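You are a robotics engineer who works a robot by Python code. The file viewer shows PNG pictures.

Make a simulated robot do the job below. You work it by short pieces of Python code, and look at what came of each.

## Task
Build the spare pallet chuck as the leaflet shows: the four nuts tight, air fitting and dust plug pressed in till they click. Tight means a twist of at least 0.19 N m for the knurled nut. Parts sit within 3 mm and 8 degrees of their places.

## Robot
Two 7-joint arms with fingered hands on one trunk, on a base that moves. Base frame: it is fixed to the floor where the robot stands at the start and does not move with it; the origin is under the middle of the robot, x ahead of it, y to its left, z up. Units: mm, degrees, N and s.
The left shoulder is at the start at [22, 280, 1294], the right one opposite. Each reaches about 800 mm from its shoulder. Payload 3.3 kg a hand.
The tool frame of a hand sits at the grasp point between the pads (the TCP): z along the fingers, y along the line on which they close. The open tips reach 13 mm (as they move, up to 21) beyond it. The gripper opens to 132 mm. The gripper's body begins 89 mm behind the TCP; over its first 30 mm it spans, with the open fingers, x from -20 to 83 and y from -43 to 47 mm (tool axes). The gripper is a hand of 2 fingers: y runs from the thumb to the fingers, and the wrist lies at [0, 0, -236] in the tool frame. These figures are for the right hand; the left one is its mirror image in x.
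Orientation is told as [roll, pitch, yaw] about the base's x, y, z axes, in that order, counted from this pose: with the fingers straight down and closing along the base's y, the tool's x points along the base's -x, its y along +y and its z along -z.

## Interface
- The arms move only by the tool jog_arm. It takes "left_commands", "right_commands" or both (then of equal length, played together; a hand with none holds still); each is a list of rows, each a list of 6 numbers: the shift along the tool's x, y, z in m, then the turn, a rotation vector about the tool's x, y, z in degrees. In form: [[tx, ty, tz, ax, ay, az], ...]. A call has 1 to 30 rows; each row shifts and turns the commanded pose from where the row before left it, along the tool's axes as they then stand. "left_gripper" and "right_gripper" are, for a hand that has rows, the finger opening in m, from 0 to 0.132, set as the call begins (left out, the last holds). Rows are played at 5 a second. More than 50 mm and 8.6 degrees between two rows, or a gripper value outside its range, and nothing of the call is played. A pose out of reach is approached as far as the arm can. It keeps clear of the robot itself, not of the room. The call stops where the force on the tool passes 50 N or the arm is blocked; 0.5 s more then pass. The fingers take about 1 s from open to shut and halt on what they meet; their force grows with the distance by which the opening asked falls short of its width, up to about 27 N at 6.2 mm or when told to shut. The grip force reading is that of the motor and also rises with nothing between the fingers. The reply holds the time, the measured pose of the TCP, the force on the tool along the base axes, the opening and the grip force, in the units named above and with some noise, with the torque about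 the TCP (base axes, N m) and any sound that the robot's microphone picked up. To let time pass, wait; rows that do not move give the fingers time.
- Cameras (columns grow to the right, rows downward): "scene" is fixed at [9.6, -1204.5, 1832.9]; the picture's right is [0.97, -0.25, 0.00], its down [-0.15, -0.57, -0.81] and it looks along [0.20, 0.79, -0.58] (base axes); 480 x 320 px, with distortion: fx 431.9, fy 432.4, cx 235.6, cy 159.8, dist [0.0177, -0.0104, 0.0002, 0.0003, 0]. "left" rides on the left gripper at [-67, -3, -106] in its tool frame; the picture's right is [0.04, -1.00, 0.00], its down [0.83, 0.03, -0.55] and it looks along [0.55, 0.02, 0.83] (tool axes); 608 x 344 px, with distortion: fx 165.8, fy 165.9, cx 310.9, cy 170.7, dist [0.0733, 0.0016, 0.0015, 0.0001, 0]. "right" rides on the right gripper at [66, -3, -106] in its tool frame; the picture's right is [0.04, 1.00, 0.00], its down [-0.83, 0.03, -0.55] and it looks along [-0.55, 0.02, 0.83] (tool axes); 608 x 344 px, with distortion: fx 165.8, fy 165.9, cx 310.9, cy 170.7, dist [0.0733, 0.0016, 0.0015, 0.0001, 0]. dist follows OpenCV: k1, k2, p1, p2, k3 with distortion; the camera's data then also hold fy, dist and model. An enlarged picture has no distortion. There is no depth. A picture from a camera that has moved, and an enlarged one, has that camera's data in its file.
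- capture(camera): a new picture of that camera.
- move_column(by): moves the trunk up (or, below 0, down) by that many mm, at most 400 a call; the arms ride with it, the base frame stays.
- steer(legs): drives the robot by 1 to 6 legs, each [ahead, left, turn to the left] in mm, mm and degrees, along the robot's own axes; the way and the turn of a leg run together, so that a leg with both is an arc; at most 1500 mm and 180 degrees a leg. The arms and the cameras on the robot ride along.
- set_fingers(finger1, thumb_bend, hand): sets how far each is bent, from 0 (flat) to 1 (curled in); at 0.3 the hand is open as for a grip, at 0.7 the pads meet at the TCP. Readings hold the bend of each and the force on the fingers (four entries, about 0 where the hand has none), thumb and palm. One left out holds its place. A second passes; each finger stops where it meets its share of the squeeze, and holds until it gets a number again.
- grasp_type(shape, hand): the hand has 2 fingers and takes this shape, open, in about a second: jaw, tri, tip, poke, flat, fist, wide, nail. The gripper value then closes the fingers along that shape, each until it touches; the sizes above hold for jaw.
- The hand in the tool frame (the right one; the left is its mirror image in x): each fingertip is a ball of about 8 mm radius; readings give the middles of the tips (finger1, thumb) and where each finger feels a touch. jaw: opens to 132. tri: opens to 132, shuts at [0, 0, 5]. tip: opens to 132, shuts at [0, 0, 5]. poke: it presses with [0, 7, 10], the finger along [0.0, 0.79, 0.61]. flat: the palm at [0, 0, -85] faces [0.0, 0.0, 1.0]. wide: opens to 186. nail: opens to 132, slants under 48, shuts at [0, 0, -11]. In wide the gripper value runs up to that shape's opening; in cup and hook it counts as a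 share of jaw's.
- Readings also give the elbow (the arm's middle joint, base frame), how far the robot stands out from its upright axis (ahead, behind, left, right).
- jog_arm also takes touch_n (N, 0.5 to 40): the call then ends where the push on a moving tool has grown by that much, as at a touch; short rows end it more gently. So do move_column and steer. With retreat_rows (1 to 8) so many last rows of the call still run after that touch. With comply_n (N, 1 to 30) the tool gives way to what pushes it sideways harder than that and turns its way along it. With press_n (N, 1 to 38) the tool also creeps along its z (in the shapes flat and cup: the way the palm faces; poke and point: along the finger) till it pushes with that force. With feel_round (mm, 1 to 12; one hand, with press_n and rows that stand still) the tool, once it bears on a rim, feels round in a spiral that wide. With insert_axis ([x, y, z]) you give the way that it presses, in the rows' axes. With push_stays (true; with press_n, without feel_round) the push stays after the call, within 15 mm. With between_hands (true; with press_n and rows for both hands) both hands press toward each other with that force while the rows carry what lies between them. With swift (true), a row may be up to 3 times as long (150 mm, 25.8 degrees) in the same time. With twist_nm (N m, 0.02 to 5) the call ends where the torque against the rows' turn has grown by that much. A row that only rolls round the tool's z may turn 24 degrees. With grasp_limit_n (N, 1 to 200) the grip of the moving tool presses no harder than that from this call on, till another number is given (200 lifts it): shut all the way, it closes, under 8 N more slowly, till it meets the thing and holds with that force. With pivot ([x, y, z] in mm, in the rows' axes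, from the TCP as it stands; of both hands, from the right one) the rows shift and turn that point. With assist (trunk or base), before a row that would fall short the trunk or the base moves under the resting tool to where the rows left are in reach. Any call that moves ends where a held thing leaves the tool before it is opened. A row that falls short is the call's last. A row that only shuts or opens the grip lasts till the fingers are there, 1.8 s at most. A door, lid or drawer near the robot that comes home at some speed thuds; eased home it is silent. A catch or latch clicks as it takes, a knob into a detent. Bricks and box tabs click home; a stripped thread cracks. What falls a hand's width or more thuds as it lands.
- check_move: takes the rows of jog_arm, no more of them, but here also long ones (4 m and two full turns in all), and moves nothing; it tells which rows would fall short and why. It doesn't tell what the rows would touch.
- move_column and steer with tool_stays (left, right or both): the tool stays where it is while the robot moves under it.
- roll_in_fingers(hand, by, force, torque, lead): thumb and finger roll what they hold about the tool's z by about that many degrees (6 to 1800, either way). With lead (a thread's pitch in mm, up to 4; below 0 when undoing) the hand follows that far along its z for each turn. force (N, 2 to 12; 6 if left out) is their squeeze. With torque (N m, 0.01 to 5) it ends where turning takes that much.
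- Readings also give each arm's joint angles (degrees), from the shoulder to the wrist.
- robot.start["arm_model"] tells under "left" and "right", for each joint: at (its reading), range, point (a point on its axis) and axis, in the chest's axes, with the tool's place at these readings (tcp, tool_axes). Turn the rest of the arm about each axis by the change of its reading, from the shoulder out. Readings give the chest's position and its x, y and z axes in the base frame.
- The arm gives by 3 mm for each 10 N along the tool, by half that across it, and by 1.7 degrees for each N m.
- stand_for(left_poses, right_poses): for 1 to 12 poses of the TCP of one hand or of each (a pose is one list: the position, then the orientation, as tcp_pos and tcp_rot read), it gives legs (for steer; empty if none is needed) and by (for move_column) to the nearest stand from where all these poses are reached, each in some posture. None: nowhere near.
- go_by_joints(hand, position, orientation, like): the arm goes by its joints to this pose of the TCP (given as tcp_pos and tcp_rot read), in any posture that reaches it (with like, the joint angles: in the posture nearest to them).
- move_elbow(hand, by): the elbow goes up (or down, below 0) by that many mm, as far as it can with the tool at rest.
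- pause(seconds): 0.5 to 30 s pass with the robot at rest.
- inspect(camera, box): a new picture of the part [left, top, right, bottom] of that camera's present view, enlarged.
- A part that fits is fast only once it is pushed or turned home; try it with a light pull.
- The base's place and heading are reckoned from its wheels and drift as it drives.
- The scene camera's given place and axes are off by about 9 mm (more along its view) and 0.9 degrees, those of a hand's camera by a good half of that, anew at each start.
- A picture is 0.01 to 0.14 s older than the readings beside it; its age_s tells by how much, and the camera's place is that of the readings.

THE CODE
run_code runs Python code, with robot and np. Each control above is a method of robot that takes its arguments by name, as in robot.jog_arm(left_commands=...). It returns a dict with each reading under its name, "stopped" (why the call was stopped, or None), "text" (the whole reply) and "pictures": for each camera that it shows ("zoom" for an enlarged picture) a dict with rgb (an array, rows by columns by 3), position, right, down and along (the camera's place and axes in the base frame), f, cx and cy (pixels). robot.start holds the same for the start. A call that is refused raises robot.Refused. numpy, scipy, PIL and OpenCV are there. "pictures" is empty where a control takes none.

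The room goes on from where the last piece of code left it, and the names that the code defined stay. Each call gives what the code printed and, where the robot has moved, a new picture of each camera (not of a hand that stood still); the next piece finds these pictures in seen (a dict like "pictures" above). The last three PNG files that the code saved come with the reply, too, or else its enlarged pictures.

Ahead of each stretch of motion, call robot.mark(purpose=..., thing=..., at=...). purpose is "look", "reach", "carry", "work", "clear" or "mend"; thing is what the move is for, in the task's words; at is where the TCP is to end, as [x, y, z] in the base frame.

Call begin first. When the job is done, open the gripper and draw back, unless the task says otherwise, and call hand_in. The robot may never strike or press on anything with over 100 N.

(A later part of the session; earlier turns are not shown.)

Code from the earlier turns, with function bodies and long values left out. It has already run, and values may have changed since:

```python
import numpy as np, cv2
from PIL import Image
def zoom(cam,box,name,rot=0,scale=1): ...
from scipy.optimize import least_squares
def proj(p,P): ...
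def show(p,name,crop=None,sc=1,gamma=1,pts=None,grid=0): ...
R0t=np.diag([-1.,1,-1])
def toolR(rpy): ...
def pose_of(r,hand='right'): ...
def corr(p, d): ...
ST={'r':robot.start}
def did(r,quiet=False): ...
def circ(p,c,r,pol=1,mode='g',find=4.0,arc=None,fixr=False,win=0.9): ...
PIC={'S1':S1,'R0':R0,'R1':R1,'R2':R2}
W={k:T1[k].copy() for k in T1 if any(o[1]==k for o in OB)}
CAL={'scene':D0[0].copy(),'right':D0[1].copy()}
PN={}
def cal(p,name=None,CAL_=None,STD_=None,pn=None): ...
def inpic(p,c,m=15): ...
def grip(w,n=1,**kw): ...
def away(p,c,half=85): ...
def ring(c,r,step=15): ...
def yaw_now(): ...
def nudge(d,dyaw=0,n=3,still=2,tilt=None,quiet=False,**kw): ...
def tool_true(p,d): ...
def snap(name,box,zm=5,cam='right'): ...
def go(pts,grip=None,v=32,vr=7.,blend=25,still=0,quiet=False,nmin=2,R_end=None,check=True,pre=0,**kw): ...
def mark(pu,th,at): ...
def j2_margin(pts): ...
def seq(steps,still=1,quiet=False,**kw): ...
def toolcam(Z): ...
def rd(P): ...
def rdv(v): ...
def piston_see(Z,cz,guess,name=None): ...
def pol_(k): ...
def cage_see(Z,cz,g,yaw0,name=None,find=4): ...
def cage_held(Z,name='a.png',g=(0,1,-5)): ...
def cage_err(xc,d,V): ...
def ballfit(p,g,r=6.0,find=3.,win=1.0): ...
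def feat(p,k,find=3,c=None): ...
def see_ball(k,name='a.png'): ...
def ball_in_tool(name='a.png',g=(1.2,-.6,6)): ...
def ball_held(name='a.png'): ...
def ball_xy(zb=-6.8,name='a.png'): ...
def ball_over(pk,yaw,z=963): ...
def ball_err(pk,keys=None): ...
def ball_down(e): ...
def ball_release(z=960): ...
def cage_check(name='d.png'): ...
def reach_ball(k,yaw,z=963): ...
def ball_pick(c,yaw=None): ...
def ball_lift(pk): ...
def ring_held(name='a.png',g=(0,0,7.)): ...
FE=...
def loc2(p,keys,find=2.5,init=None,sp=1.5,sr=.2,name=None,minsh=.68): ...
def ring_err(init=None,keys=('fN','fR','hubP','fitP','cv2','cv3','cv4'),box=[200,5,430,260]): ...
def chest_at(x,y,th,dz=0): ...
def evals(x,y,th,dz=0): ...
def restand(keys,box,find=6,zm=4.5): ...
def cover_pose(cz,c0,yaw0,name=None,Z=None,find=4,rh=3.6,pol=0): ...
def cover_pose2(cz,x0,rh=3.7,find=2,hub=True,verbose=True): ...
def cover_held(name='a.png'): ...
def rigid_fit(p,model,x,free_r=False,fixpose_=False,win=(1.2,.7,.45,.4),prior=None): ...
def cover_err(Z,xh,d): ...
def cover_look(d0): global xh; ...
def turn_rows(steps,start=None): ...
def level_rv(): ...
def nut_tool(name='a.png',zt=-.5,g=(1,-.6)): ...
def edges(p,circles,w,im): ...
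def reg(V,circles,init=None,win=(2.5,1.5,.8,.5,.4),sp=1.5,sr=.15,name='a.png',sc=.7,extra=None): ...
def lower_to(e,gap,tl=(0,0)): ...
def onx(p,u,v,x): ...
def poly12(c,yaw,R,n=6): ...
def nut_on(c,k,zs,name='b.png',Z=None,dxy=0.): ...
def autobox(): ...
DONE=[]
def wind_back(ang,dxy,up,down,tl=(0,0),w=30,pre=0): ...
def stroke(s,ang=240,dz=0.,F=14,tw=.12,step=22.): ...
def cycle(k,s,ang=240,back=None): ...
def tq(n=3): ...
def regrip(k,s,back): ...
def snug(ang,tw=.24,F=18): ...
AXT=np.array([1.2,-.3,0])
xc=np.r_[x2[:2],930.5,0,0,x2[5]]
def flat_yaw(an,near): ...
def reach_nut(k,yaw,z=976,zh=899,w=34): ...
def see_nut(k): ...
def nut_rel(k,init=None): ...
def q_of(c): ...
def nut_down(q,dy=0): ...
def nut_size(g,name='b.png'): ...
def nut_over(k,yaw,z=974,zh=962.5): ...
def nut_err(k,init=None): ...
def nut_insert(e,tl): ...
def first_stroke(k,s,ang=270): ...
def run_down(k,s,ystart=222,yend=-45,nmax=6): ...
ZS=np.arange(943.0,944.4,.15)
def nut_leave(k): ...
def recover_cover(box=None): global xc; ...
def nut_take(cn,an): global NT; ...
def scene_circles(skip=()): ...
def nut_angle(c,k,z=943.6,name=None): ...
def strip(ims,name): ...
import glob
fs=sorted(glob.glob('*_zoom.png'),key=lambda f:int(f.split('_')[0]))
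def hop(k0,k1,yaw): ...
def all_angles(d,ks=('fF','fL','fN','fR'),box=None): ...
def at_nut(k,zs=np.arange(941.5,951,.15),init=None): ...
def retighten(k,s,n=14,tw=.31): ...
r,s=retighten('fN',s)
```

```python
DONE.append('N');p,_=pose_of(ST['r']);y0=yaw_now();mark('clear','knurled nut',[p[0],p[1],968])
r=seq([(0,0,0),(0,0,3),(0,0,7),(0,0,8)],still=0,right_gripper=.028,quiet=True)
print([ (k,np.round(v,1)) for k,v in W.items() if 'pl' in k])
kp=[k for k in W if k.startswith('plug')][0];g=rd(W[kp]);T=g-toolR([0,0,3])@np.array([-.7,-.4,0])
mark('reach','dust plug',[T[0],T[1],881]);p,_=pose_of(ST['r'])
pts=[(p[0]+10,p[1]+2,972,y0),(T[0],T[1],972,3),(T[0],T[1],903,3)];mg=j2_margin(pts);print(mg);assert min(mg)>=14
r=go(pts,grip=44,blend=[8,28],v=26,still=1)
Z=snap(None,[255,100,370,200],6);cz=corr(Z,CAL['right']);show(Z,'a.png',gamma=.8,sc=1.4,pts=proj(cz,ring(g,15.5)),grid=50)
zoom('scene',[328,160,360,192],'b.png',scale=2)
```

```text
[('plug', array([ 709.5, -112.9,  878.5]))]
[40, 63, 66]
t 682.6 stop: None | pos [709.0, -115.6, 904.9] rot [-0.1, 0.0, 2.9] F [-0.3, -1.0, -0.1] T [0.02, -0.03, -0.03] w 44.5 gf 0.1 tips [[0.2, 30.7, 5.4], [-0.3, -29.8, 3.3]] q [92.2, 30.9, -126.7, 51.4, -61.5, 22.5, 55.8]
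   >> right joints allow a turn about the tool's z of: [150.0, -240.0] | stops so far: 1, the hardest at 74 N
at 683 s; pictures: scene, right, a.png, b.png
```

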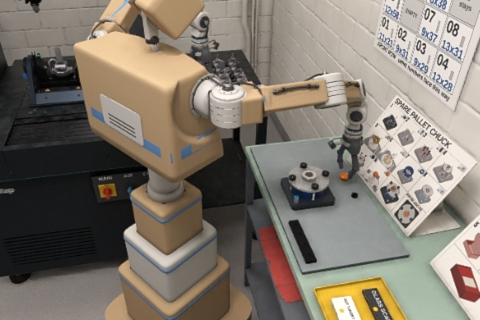

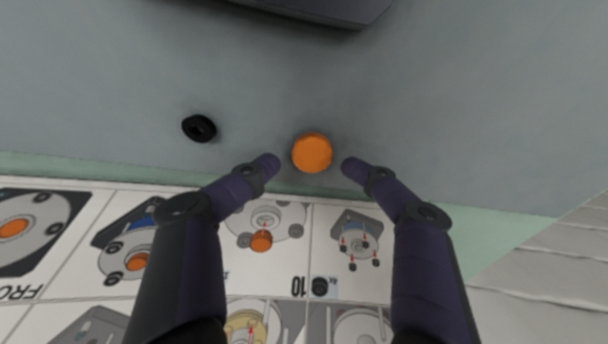

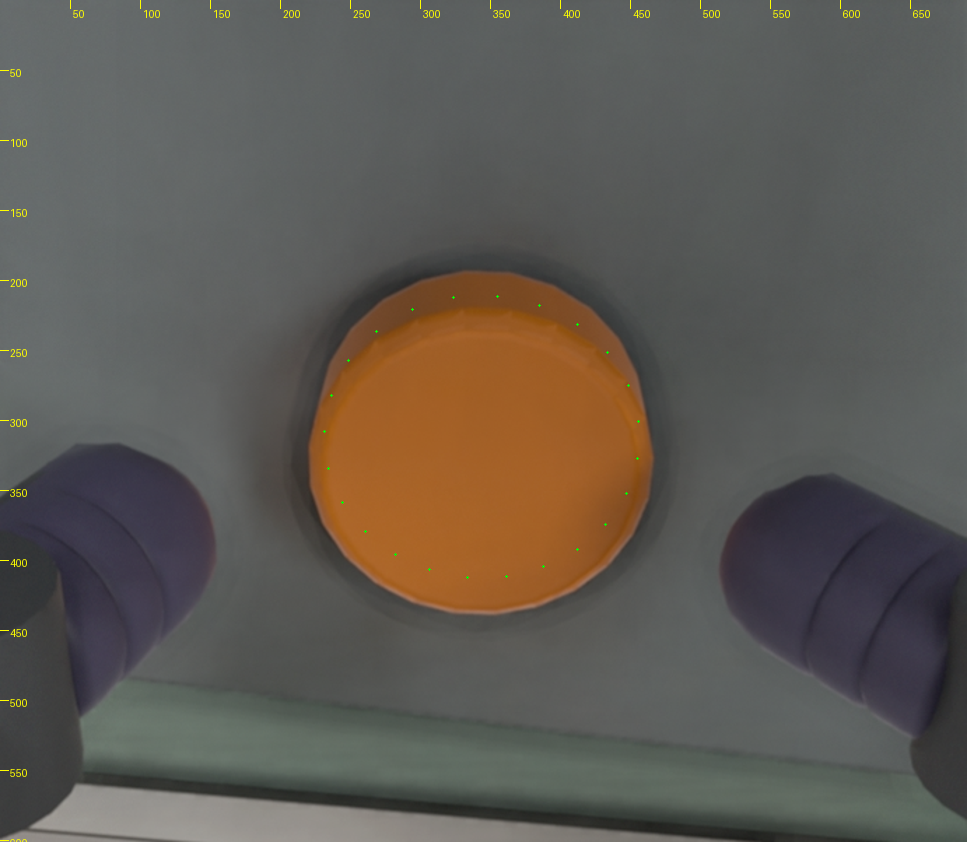

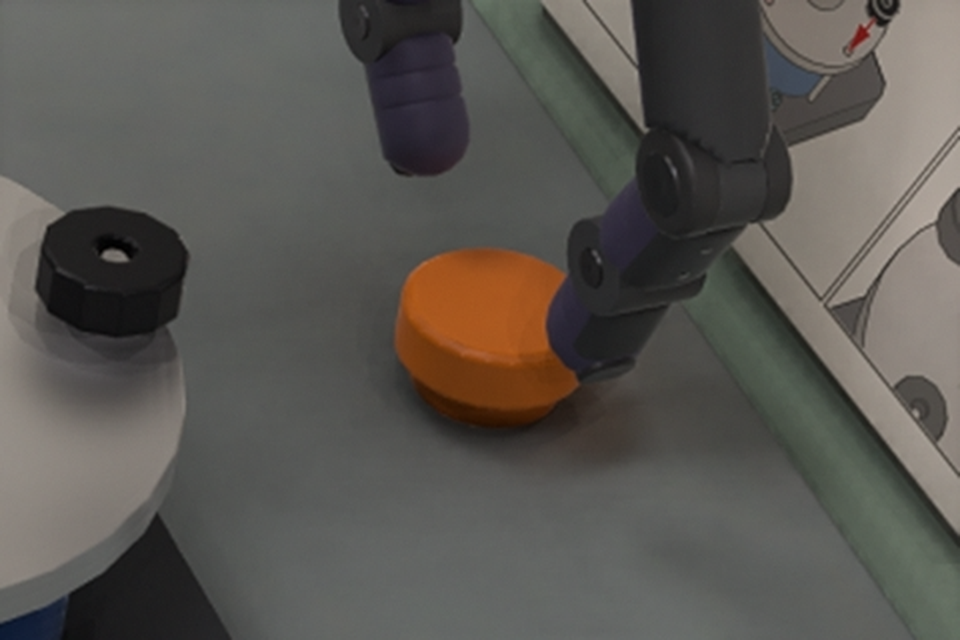

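```python
def orange_contour(p,near):
    a=p['rgb'].astype(np.float32);o=(a[...,0]-a[...,2])/(a[...,0]+a[...,2]+20);o=cv2.GaussianBlur(o,(0,0),.8)
    m=(o>.24)&(a[...,0]>a[...,1]*1.25);n,lab=cv2.connectedComponents(m.astype(np.uint8));uv=proj(p,near)[0];l=lab[int(uv[1]),int(uv[0])]
    if l==0: return None
    return max(cv2.findContours((lab==l).astype(np.uint8),cv2.RETR_EXTERNAL,cv2.CHAIN_APPROX_NONE)[0],key=len)[:,0].astype(float)
def sil_dist(p,pts,uv):
    h=cv2.convexHull(proj(p,pts).astype(np.float32))[:,0].astype(float);e=np.roll(h,-1,0)-h;n=np.c_[e[:,1],-e[:,0]];n/=np.linalg.norm(n,axis=1)[:,None]+1e-12
    n*=np.sign(((h-h.mean(0))*n).sum(1))[:,None];return ((uv[:,None]-h[None])*n[None]).sum(2).max(1)
TH=np.radians(np.arange(0,360,3.));UU=np.c_[np.cos(TH),np.sin(TH),0*TH]
def cyl(x,y,z0,z1,r0,r1=None): return np.vstack([UU*r0+[x,y,z0],UU*(r1 or r0)+[x,y,z1]])
views=[]
for k in ('R7','R9','R10','R11'):
    c=cal(PIC[k],None,pn=PN[k]);cu=orange_contour(c,W['plug'])
    if cu is not None: views.append((k,c,cu[::4]))
def res(x):
    out=[]
    for k,c,cu in views:
        dh=sil_dist(c,cyl(x[0],x[1],x[2],x[3],x[4]),cu);ds=sil_dist(c,cyl(x[0],x[1],862.3,x[3],x[5]),cu);out.append(np.minimum(dh,ds)+.5)
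    return np.r_[np.concatenate(out),(x[5]-13.2)/.5]
o=least_squares(res,[711,-113,880,870,16.5,13.2],loss='cauchy',f_scale=1.,diff_step=1e-5);xp=o.x;print(xp,[k for k,_,_ in views],np.median(np.abs(o.fun)))
ims=[]
for k,c,cu in views:
    uv=proj(c,np.r_[xp[:2],874])[0];ims.append(show(c,'t.png',crop=[uv[0]-110,uv[1]-110,uv[0]+110,uv[1]+110],sc=1.7,gamma=.7,pts=proj(c,np.vstack([cyl(*xp[:5])[::3],cyl(xp[0],xp[1],862.3,862.3,xp[5])[::3]]))))
strip(ims,'c.png')
```

```text
[ 710.93 -112.65  879.56  868.79   17.05   13.38] ['R7', 'R9', 'R10'] 0.4501772114376691
at 683 s; pictures: t.png, c.png
```

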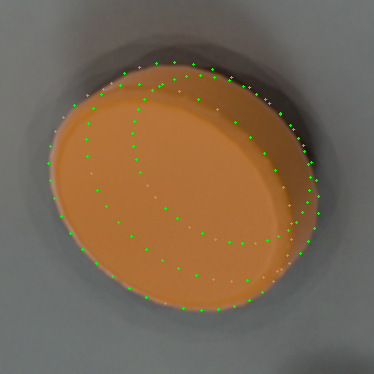

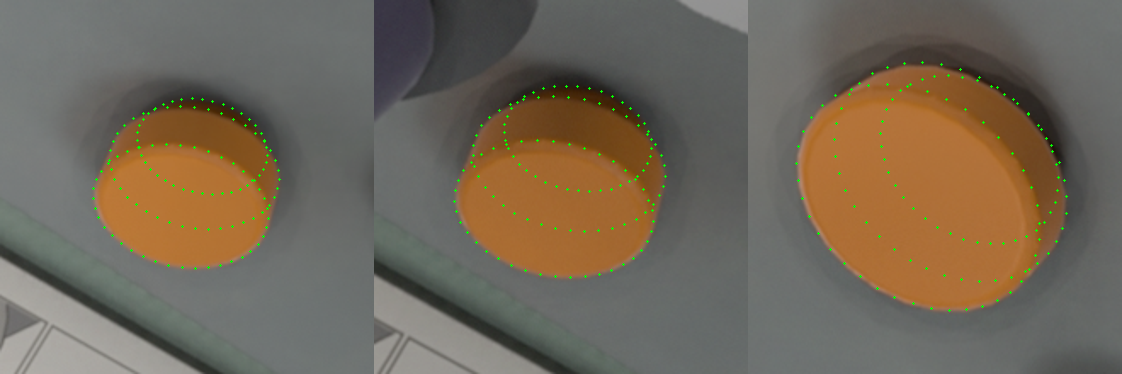

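```python
W['plug']=np.array([xp[0],xp[1],879.6]);PR=16.95;PH=10.5
def plug_fit(cz,g,name='a.png',freez=False,freer=False):
    cu=orange_contour(cz,g)[::3];uvc=proj(cz,g)[0]
    def f(x): return np.r_[sil_dist(cz,cyl(x[0],x[1],x[2],x[2]-PH,x[3]),cu)+.5,(x[2]-g[2])/(3 if freez else .001),(x[3]-PR)/(1 if freer else .001)]
    def f2(x):
        r_=f(x);e=r_[:-2]/1.;return np.r_[.3*np.sign(e)*np.sqrt(np.log1p(e**2)),r_[-2:]]
    x=least_squares(lambda x:np.r_[np.clip(f(x)[:-2],-30,30)*.1,f(x)[-2:]],np.r_[g,PR],loss='soft_l1',diff_step=None,x_scale=.1).x
    x=least_squares(f2,x,x_scale=.1).x;print('plug',x,'median px',np.median(np.abs(f(x)[:-2])).round(2))
    if name: show(cz,name,gamma=.8,sc=1.3,pts=proj(cz,cyl(x[0],x[1],x[2],x[2]-PH,x[3])[::3]))
    return x
g=rd(W['plug']);x=plug_fit(cz,g,freer=True);plug_fit(cz,g,freez=True,name=None)
t,R=pose_of(ST['r']);dv=R@R0t@(q_of(x[:3])-[.8,-.3,-2.8]);print(dv);assert np.linalg.norm(dv[:2])<5
w=np.array([2,3,3,2.5,1.5,.7]);w/=w.sum();wl=np.array([.25,.35,.3,.1,0,0]);rv=level_rv()
r=did(robot.jog_arm(right_commands=turn_rows([((dv[0]*a,dv[1]*a,dv[2]*b_),rv*a) for a,b_ in zip(wl,w)]),touch_n=3));print(r['right_finger forces'])
def plug_tool(z=-2.8,name='b.png',**k):
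    Z=snap(None,[262,120,363,205],6);return plug_fit(toolcam(Z),np.array([.8,0,z]),name,**k)
xt=plug_tool(freer=True);plug_tool(freez=True,name=None)
```

```text
plug [ 711.6  -114.76  880.6    16.93] median px 0.54
plug [ 711.71 -114.74  880.39   16.95] median px 0.5
[  1.79   1.1  -21.5 ]
t 684.3 stop: None | pos [710.3, -113.6, 882.3] rot [-0.2, 0.0, 2.9] F [0.8, -0.3, -0.2] T [0.0, 0.02, 0.0] w 44.5 gf 0.0 tips [[0.2, 30.7, 5.4], [-0.3, -29.8, 3.3]] q [88.5, 28.8, -127.4, 46.5, -59.1, 23.7, 54.9]
   >> right joints allow a turn about the tool's z of: [170.0, -240.0] | stops so far: 1, the hardest at 74 N
[0.0, 0.0, 0.0, 0.0, 0.0, 0.1]
plug [ 0.81 -0.02 -2.8  16.92] median px 0.66
plug [ 0.8  -0.   -2.78 16.95] median px 0.71
at 684 s; pictures: scene, right, a.png, b.png
```

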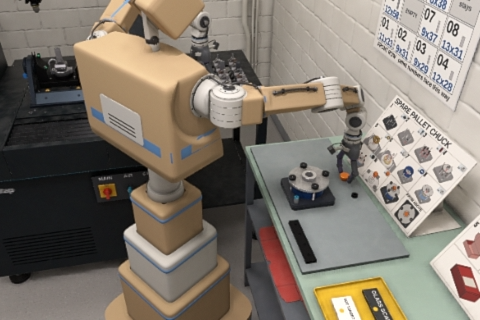

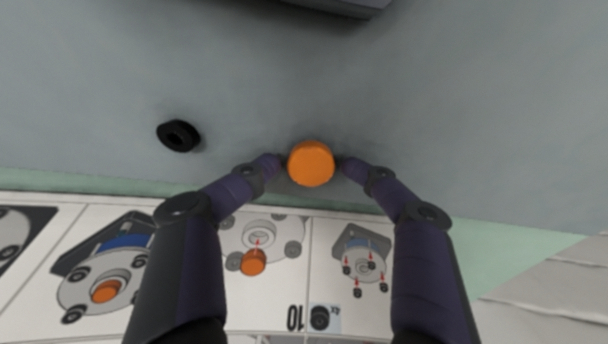

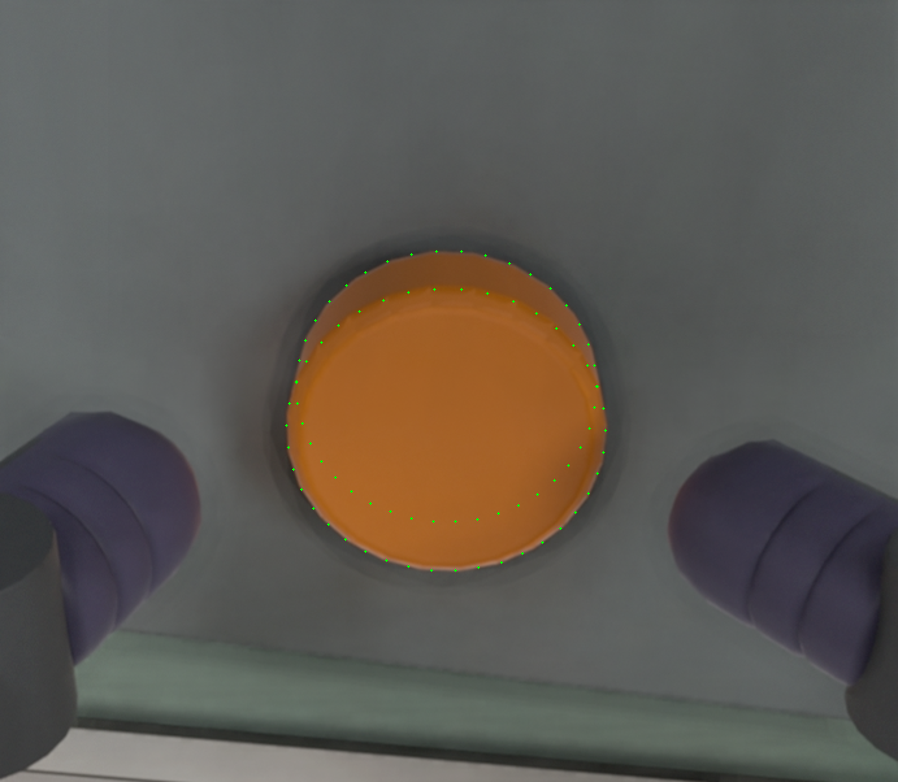

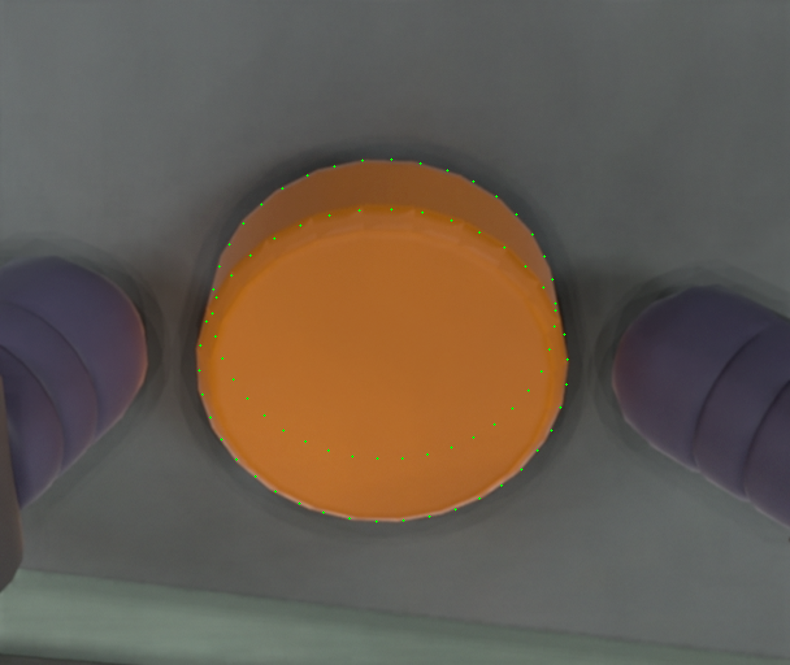

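```python
r=did(robot.jog_arm(right_commands=[[0,0,.001,0,0,0]]),quiet=True)
r=grip(0,1,grasp_limit_n=8);print(r['right_finger forces'],r.get('right_touch'));assert 27<r['right_gripper_width']<35
xt=plug_tool(-1.8);PT_=xt[:3].copy();PLEN=18.3
p,R=pose_of(ST['r']);yaw=3.;T=rd(np.r_[xc[:2],0])-toolR([0,0,yaw])@(R0t@np.r_[PT_[:2],0]);mark('carry','dust plug',[T[0],T[1],958])
pts=[(p[0],p[1],980,yaw),(T[0],T[1],980,yaw),(T[0],T[1],971,yaw)];print(j2_margin(pts))
r=go(pts,blend=[30,7],v=24,still=1);print(r['right_finger forces'],r.get('right_touch'))
xt=plug_tool(-1.8);plug_tool(-1.8,freez=True,name=None)
V=snap(None,autobox(),5.5);d=reg(V,scene_circles(('F','L','N','R')));t,R=tool_true(V,d);Rr=R@R0t
print('stem bottom - bore',t+Rr@(xt[:3]-[0,0,PLEN])-np.r_[xc[:2],944.7],np.degrees(Rr[:2,2]))
```

```text
t 686.2 stop: None | pos [710.5, -112.8, 882.3] rot [-0.2, 0.0, 2.9] F [0.2, -0.7, -1.0] T [0.03, 0.02, 0.05] w 30.1 gf 8.0 tips [[-0.4, 22.5, 5.0], [0.6, -22.8, 3.9]] q [88.3, 28.6, -127.4, 46.1, -58.9, 23.9, 54.8]
   >> right joints allow a turn about the tool's z of: [170.0, -240.0] | stops so far: 1, the hardest at 74 N
[7.2, 0.0, 0.1, 0.1, 7.3, 0.0] [[0.2, 15.6, 4.6], [0.5, -16.6, 3.6]]
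plug [ 0.76 -0.   -1.8  16.95] median px 2.91
[63, 38, 38]
t 690.2 stop: None | pos [548.0, -155.9, 970.2] rot [-0.1, -0.1, 2.9] F [-0.1, -0.7, 0.8] T [0.0, -0.02, -0.02] w 29.4 gf 8.1 tips [[-0.4, 22.5, 5.0], [0.6, -22.8, 3.9]] q [105.9, 57.1, -115.9, 118.1, -74.8, 1.2, 89.3]
   >> right joints allow a turn about the tool's z of: [80.0, -260.0] | stops so far: 1, the hardest at 74 N
[7.3, 0.0, 0.1, 0.0, 7.3, 0.1] [[0.1, 15.7, 5.2], [-0.4, -17.2, 3.6]]
plug [-0.31 -0.01 -1.8  16.95] median px 8.22
plug [ 0.77 -0.01 -1.82 16.95] median px 5.9
reg [-1.26 -1.94  0.82 -0.03 -0.3   0.63] [(0, 23, 23), (2, 11, 14), (3, 15, 26), (4, 0, 2), (5, 34, 40), (6, 34, 34), (7, 61, 61), (8, 33, 33), (9, 72, 72), (10, 19, 19), (11, 19, 19), (12, 19, 19), (13, 14, 14)]
stem bottom - bore [-2.95 -2.18  3.6 ] [-0.08  0.19]
at 690 s; pictures: scene, right, b.png, a.png
```

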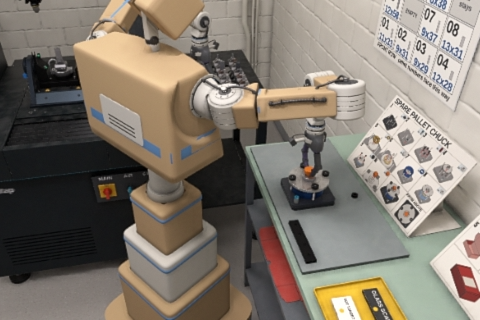

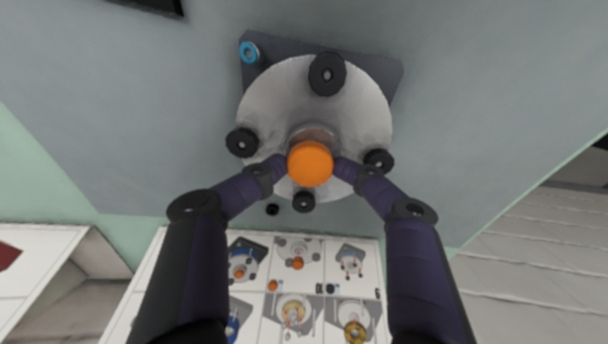

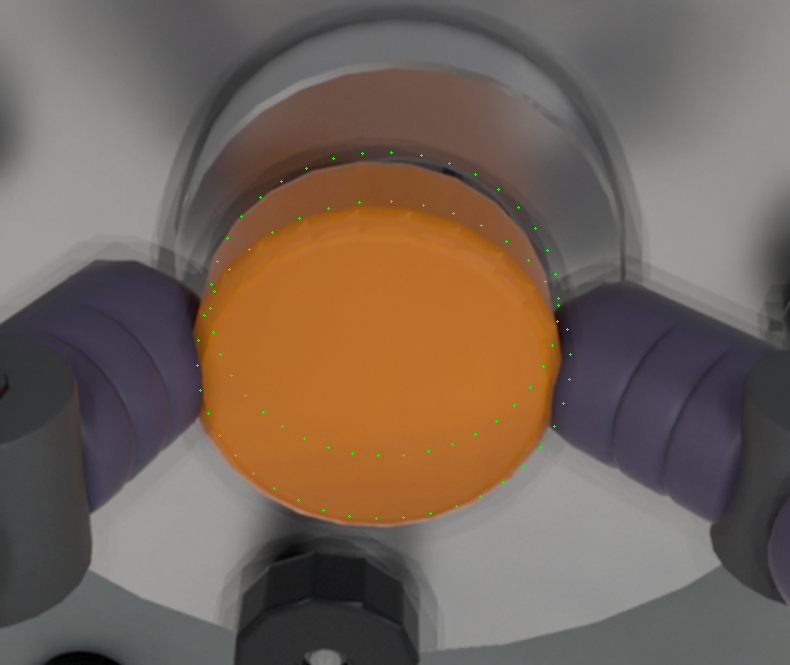

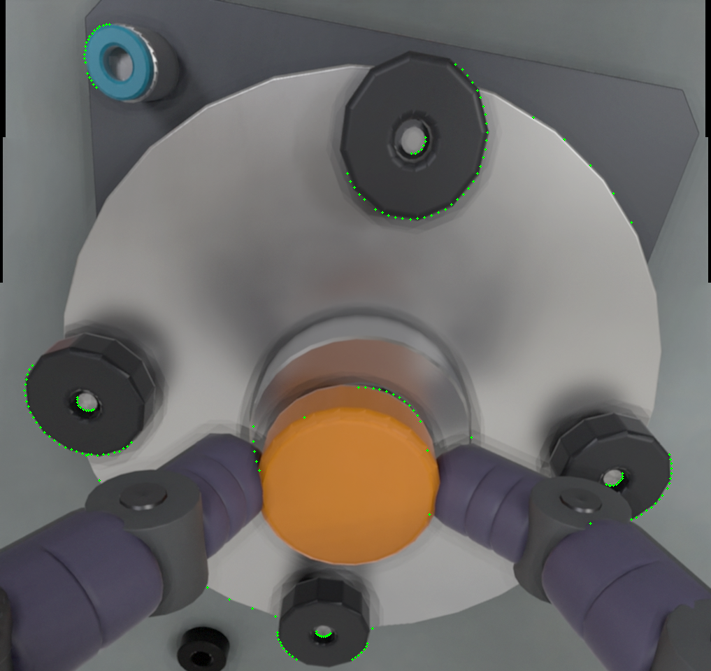

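```python
def plug_edges(z=-1.8,name='b.png'):
    Z=snap(None,[262,120,363,205],6);cz=toolcam(Z);a=Z['rgb'].astype(np.float32);q=dict(cz);q['rgb']=np.repeat(np.clip((a[...,0]-a[...,2])*1.6,0,255).astype(np.uint8)[...,None],3,2)
    for k_ in [k for k in q if k not in ('rgb','position','right','down','along','f','cx','cy','cam','tcp','stand')]: q.pop(k_)
    g=np.array([.8,0,z]);f_=circ(q,g,PR,-1,'g',find=2,arc=away(q,g,65),fixr=True,win=.6);n_=circ(q,f_[0]-[0,0,PH],PR,-1,'g',find=0,arc=np.array(away(q,g,55))+180,fixr=True,win=.6)
    print('plug top',f_[0],round(f_[3],2),'lower edge',n_[0],round(n_[3],2));show(Z,name,gamma=.8,sc=1.3,pts=proj(cz,np.vstack([ring(f_[0],PR),ring(n_[0],PR)])));return f_[0],n_[0]
pt,pn=plug_edges()
FE['fR']=(2.03,-1)
def bore_now(V,d):
    d=loc2(V,['fF','fL','fN','fR'],find=1.5,init=d,sr=.15,minsh=.55);c=cal(V,None,pn=d);g=np.r_[xc[:2],930.5]
    o=circ(c,g,67.7,0,'g',find=1.5,fixr=False,win=.8,arc=away(c,g,110));o2=circ(c,g,67.5,0,'g',find=1.5,fixr=True,win=.8)
    hb=circ(c,g+[0,0,13.7],23.35,0,'g',find=1.5,arc=np.array(away(c,g,60))+180,fixr=True,win=.6);hf=circ(c,g,23.4,0,'g',find=1.5,arc=np.array(away(c,g,70))+180,fixr=True,win=.6)
    print('disc',o[0]-g,o[1:],o2[0]-g,o2[3],'hub rim',hb[0]-g,hb[3],'hub foot',hf[0]-g,hf[3]);return d,c,(o2[0],hb[0],hf[0])
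d,c,cs_=bore_now(V,d);t,R=tool_true(V,d);Rr=R@R0t
show(V,'a.png',gamma=.7,sc=.9,pts=proj(c,np.vstack([ring(cs_[0],67.5,3),ring(cs_[1],23.35),ring(cs_[2],23.4),ring(np.r_[xc[:2],944.7],13.85)])))
print('stem bottom - bore',t+Rr@(pt-[0,0,PLEN])-np.r_[xc[:2],944.7],np.degrees(Rr[:2,2]))
```

```text
plug top [ 0.85 -0.81 -1.8 ] 1.0 lower edge [  0.65  -0.71 -12.3 ] 0.95
loc [-1.02 -1.92  0.81 -0.04 -0.22  0.61] {'fF': [0.06, -0.06], 'fL': [-0.03, -0.05], 'fN': [0.0, 0.14], 'fR': [-0.01, -0.02]}
disc [-0.5  -0.57  0.  ] (np.float64(67.53137859319044), 0.08756247462100787, np.float64(0.3783783783783784)) [-0.57 -0.52  0.  ] 0.5 hub rim [-0.35 -0.33 13.7 ] 0.825 hub foot [-0.7  -0.54  0.  ] 0.851063829787234
stem bottom - bore [-1.76 -2.86  3.61] [-0.08  0.26]
at 690 s; pictures: b.png, a.png
```

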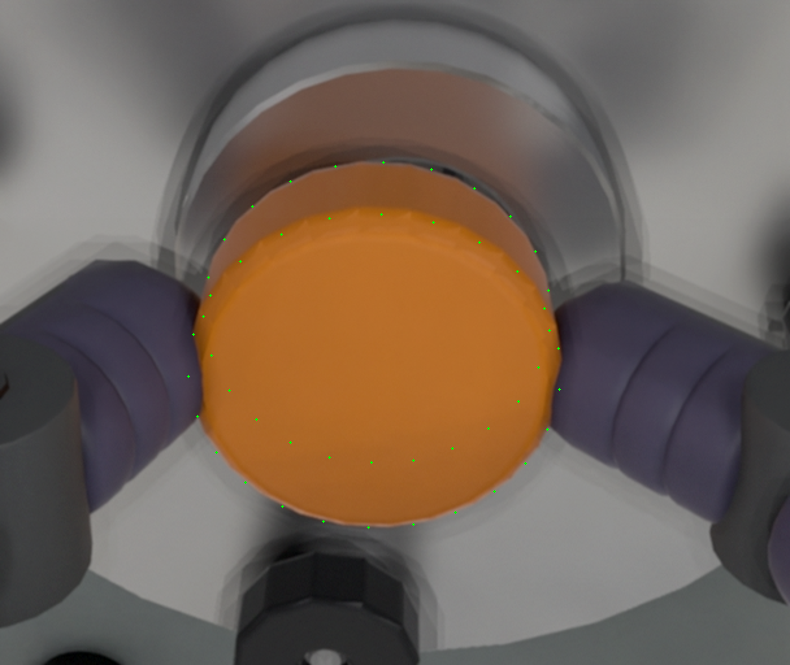

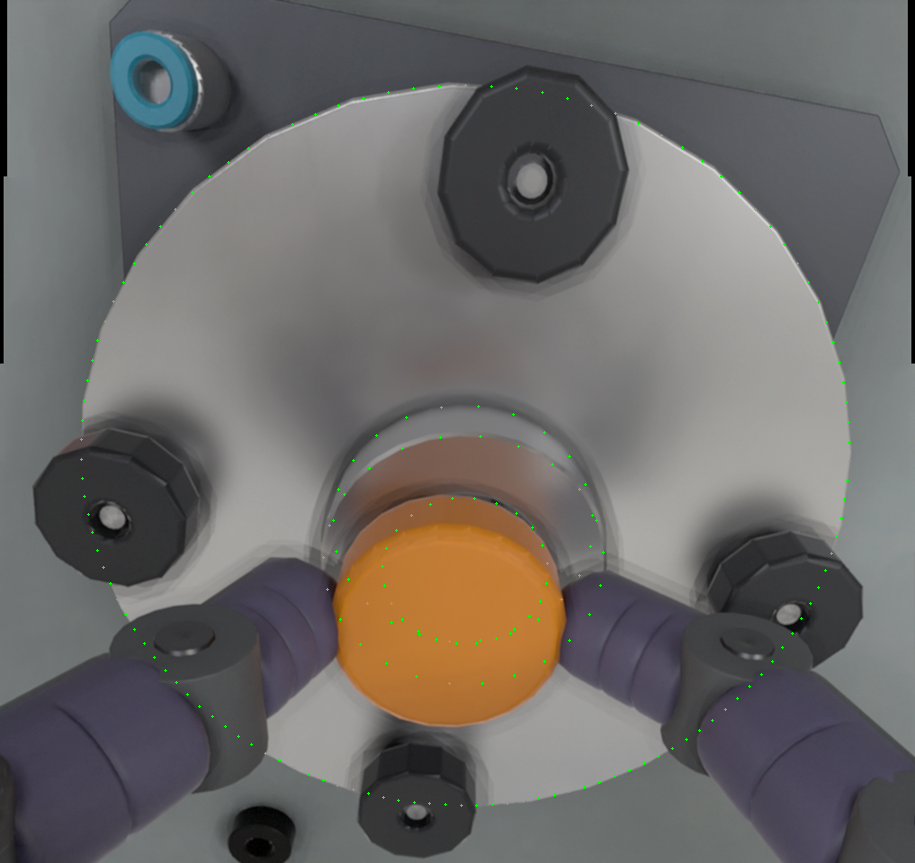

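```python
xc[:2]+=[-.5,-.5];W['bore']=np.r_[xc[:2],944.7];PT_=np.array([.75,-.7,-1.8])
e=t+Rr@(PT_-[0,0,PLEN])-W['bore'];print(e)
r=nudge(rdv([-e[0],-e[1],2.5-e[2]]),n=3,still=1)
def plug_err(d):
    V=snap(None,autobox(),5.5);d=loc2(V,['fF','fL','fN','fR'],find=2.5,init=d,sr=.15,minsh=.55);t,R=tool_true(V,d);Rr=R@R0t
    e=t+Rr@(PT_-[0,0,PLEN])-W['bore'];print('stem bottom - bore',e,np.degrees(Rr[:2,2]));return e,V,d
pt,pn=plug_edges();e,V,d=plug_err(d)
```

```text
[-1.36 -2.26  3.61]
t 691.5 stop: None | pos [548.7, -154.2, 970.5] rot [-0.1, -0.1, 2.9] F [-0.5, 0.1, 0.1] T [0.04, -0.03, 0.01] w 29.4 gf 7.9 tips [[-0.4, 22.5, 5.0], [0.6, -22.8, 3.9]] q [105.6, 56.7, -115.9, 117.6, -74.7, 1.2, 89.1]
   >> right joints allow a turn about the tool's z of: [80.0, -260.0] | stops so far: 1, the hardest at 74 N
plug top [ 0.85 -0.82 -1.8 ] 1.0 lower edge [  0.61  -0.78 -12.3 ] 1.0
loc [-0.8  -1.85  2.38 -0.04 -0.22  0.6 ] {'fF': [0.04, -0.07], 'fL': [-0.01, -0.05], 'fN': [-0.02, 0.14], 'fR': [0.01, -0.01]}
stem bottom - bore [ 0.25 -0.24  2.66] [-0.08  0.25]
at 691 s; pictures: scene, b.png
```

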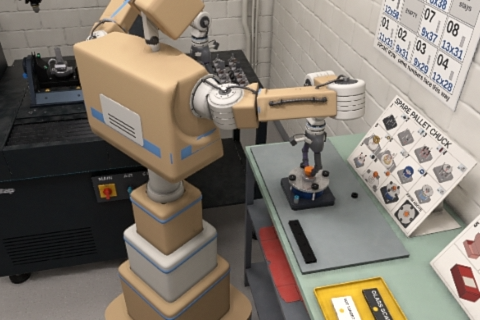

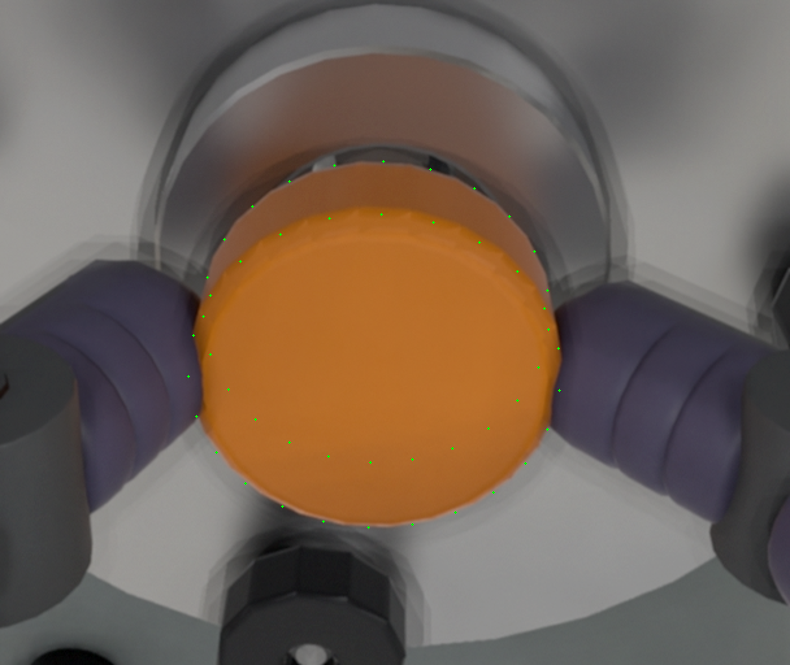

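```python
z0=ST['r']['right_tcp_pos'][2];dv=rdv([-e[0],-e[1],0])
r=seq([(dv[0],dv[1],-.9)]+[(0,0,-.9)]*11,still=1,touch_n=3.5);print('sank',z0-r['right_tcp_pos'][2],r['right_finger forces'],r.get('right_touch'))
pt,pn=plug_edges();e,V,d=plug_err(d)
zoom('scene',[293,160,325,192],'c.png',scale=1.6)
```

```text
t 694.4 stop: stopped in row 12 (right hand): the force on the tool changed by as much as was asked; the commanded pose now lies on the row's line, as far along as the tool got | pos [548.6, -154.5, 960.4] rot [-0.1, -0.1, 2.9] F [-0.2, 0.7, 0.1] T [-0.04, -0.03, 0.0] w 24.9 gf 8.3 tips [[0.3, 18.6, 4.8], [-0.1, -20.0, 4.0]] q [104.0, 56.5, -116.1, 116.9, -73.6, -0.1, 88.7]
   >> right joints allow a turn about the tool's z of: [80.0, -260.0] | stops so far: 1, the hardest at 74 N | stopped in row 12 (right hand): the force on the tool changed by as much as was asked; the commanded pose now lies on the row's line, as far along as the tool got
sank 10.100000000000023 [6.7, 0.1, 0.0, 0.1, 6.3, 0.0] [[-0.1, 15.9, 3.7], [0.2, -18.2, 4.1]]
plug top [ 1.16 -0.87 -1.8 ] 1.0 lower edge [  0.97  -0.89 -12.3 ] 1.0
loc [-0.6  -1.44  1.6  -0.   -0.24  0.58] {'fF': [-0.01, -0.06], 'fL': [-0.01, -0.02], 'fN': [0.0, 0.13], 'fR': [0.01, -0.04]}
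stem bottom - bore [ 0.11 -0.28 -6.52] [-0.11  0.22]
at 694 s; pictures: scene, right, b.png, c.png
```

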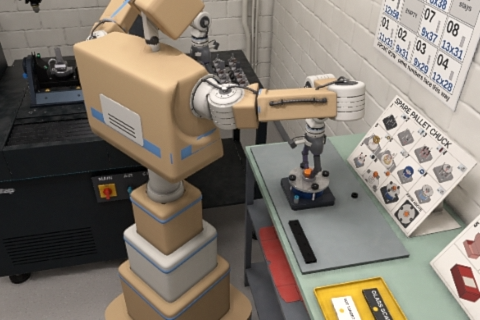

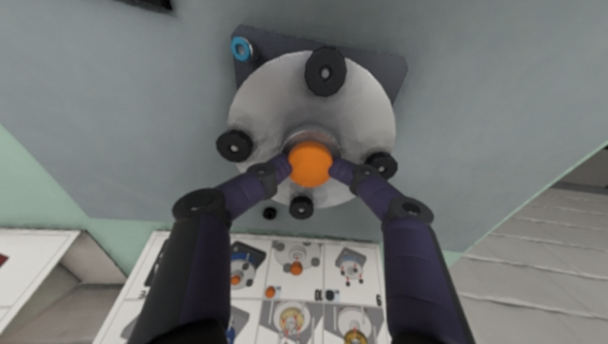

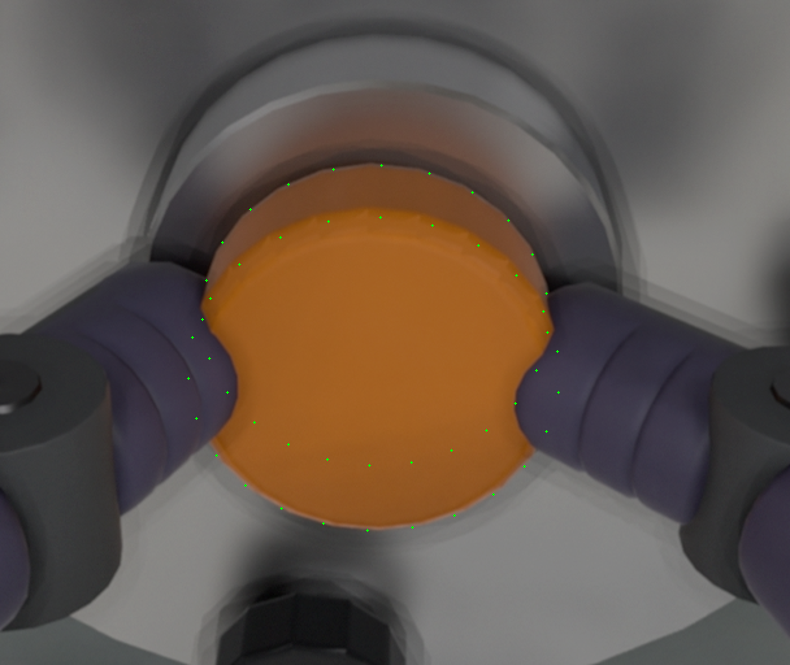

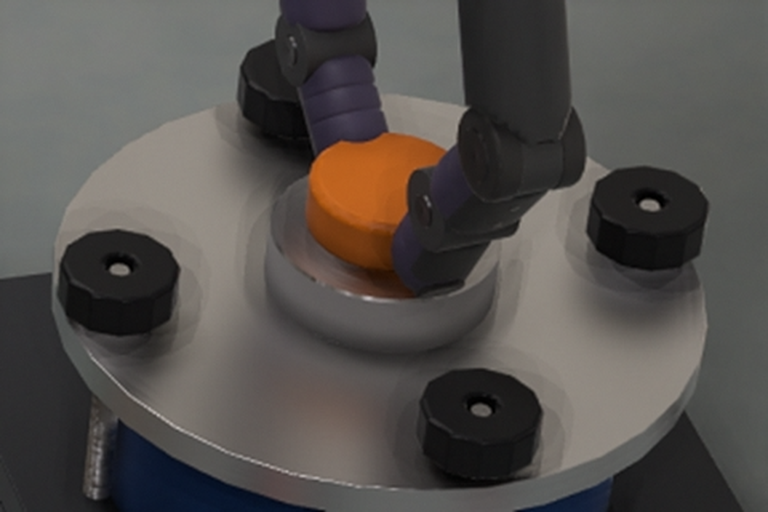

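```python
p,_=pose_of(ST['r']);mark('work','dust plug',[p[0],p[1],970])
r=seq([(0,0,0),(0,0,2),(0,0,5),(0,0,6),(0,0,4.5)],still=0,right_gripper=.039)
Zp=snap(None,[262,105,363,200],6);show(Zp,'b.png',gamma=.8,sc=1.2)
r=did(robot.jog_arm(right_commands=[[0]*6]*2,right_gripper=0.,grasp_limit_n=20));print(r['right_finger forces'],r.get('right_touch'))
z0=r['right_tcp_pos'][2]
r=seq([(0,0,-1.5)]*2+[(0,0,-1.)]*12,still=2,touch_n=24);print('sank',z0-r['right_tcp_pos'][2],r['right_finger forces'],r.get('right_touch'))
zoom('scene',[293,160,325,192],'c.png',scale=1.6)
```

```text
t 696.5 stop: None | pos [549.2, -153.9, 976.2] rot [0.0, 0.0, 3.1] F [-0.4, 0.2, -0.9] T [0.01, 0.01, 0.01] w 39.5 gf 0.0 tips [[-0.2, 26.6, 4.9], [-0.1, -27.7, 5.6]] q [110.1, 56.0, -119.5, 118.4, -73.5, 3.2, 90.0]
   >> right joints allow a turn about the tool's z of: [80.0, -260.0] | stops so far: 1, the hardest at 74 N
t 698.8 stop: None | pos [549.2, -153.9, 975.9] rot [0.0, 0.1, 3.1] F [0.1, 0.2, 0.3] T [0.02, -0.01, -0.02] w 0.0 gf 20.3 tips [[0.1, 7.6, 5.5], [-0.1, -4.2, 4.5]] q [110.0, 56.0, -119.5, 118.3, -73.5, 3.2, 90.0]
   >> right joints allow a turn about the tool's z of: [80.0, -260.0] | stops so far: 1, the hardest at 74 N
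[0.0, 0.1, 0.0, 0.0, 0.0, 0.0] None
t 702.4 stop: stopped in row 15 (right hand): the force on the tool changed by as much as was asked; the commanded pose now lies on the row's line, as far along as the tool got | pos [551.8, -152.1, 972.0] rot [0.1, 0.0, 3.1] F [0.8, 1.6, 3.4] T [-0.02, -0.01, 0.0] w 0.0 gf 19.7 tips [[-0.1, 7.1, 4.0], [0.5, -2.7, 2.8]] q [108.8, 55.9, -119.3, 117.4, -72.9, 2.4, 89.2]
   >> right joints allow a turn about the tool's z of: [80.0, -260.0] | heard: snap | stops so far: 1, the hardest at 74 N | stopped in row 15 (right hand): the force on the tool changed by as much as was asked; the commanded pose now lies on the row's line, as far along as the tool got
sank 3.8999999999999773 [0.0, 0.1, 0.0, 0.0, 0.0, 0.0] None
at 702 s; pictures: scene, right, b.png, c.png
```

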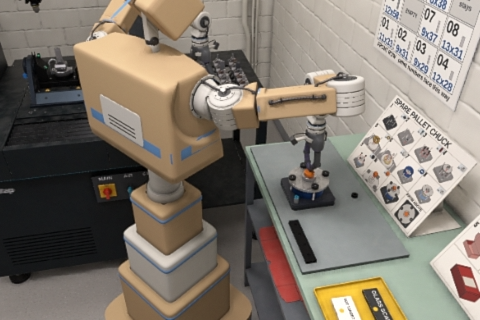

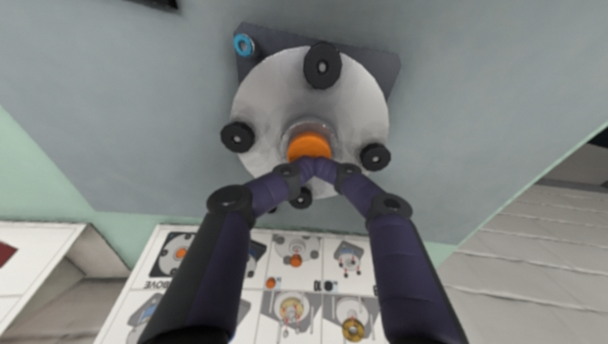

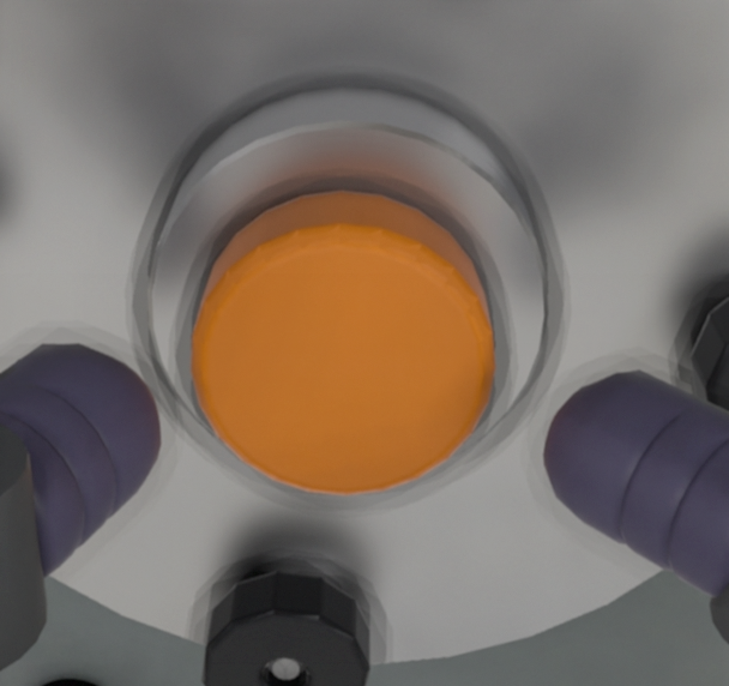

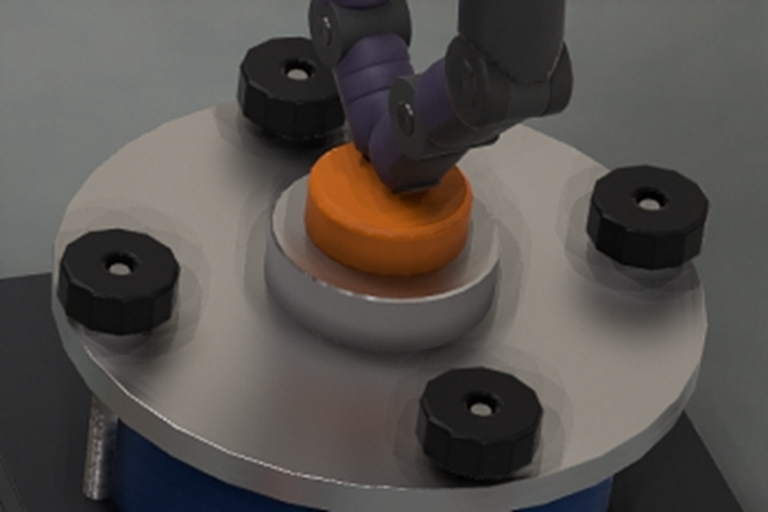

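```python
r=seq([(-1,-.7,2),(-.8,-.6,1.5),(0,0,0)],still=0,right_gripper=.041)
V=snap(None,autobox(),5.5);d=loc2(V,['fF','fL','fN','fR'],find=3,init=d,sr=.15,minsh=.55);c=cal(V,None,pn=d);t,R=tool_true(V,d);Rr=R@R0t
def plug_height(c,name='a.png'):
    a=c['rgb'].astype(np.float32);q={k:c[k] for k in ('position','right','down','along','f','cx','cy')};q['rgb']=np.repeat(np.clip((a[...,0]-a[...,2])*1.6,0,255).astype(np.uint8)[...,None],3,2);q['cam']='right'
    for z in (954.,955.,956.):
        g=np.r_[xc[:2],z];f_=circ(q,g,PR,-1,'g',find=2,arc=away(q,g,100),win=.6);print(z,'rim offset',f_[0]-g,round(f_[1],2),round(f_[3],2))
    show(c,name,gamma=.8,sc=.9,pts=proj(c,cyl(xc[0],xc[1],955.2,944.7,PR)[::3]))
plug_height(c);ax=t+Rr@np.array([.7,-.3,0]);print('axis',ax-W['bore'])
strip([nut_angle(c,k)[1] for k in ('fF','fL','fN','fR')],'c.png')
```

```text
t 703.4 stop: None | pos [548.2, -154.9, 974.5] rot [0.1, 0.0, 3.1] F [1.1, 0.9, 0.0] T [0.02, 0.02, 0.01] w 41.7 gf 0.1 tips [[0.2, 28.1, 4.9], [0.8, -29.5, 3.9]] q [109.3, 56.5, -119.1, 118.7, -73.4, 2.5, 89.9]
   >> right joints allow a turn about the tool's z of: [80.0, -260.0] | stops so far: 1, the hardest at 74 N
loc [-0.9  -1.69  0.98  0.01 -0.11  0.48] {'fF': [-0.05, -0.04], 'fL': [0.03, -0.0], 'fN': [-0.0, 0.1], 'fR': [0.02, -0.04]}
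954.0 rim offset [0.72 0.15 0.  ] 17.18 1.0
955.0 rim offset [0.16 0.1  0.  ] 17.04 1.0
956.0 rim offset [-0.4   0.04  0.  ] 16.89 1.0
axis [-0.88 -0.83 28.06]
fF corner yaw 12.18 shift [-0.18 -0.06] R 12.45 score 4.09
fL corner yaw 25.63 shift [-0.17 -0.  ] R 12.41 score 2.98
fN corner yaw 12.43 shift [-0.08  0.1 ] R 12.46 score 5.55
fR corner yaw 8.27 shift [-0.05  0.01] R 12.42 score 5.05
at 703 s; pictures: scene, right, a.png, t.png, c.png
```

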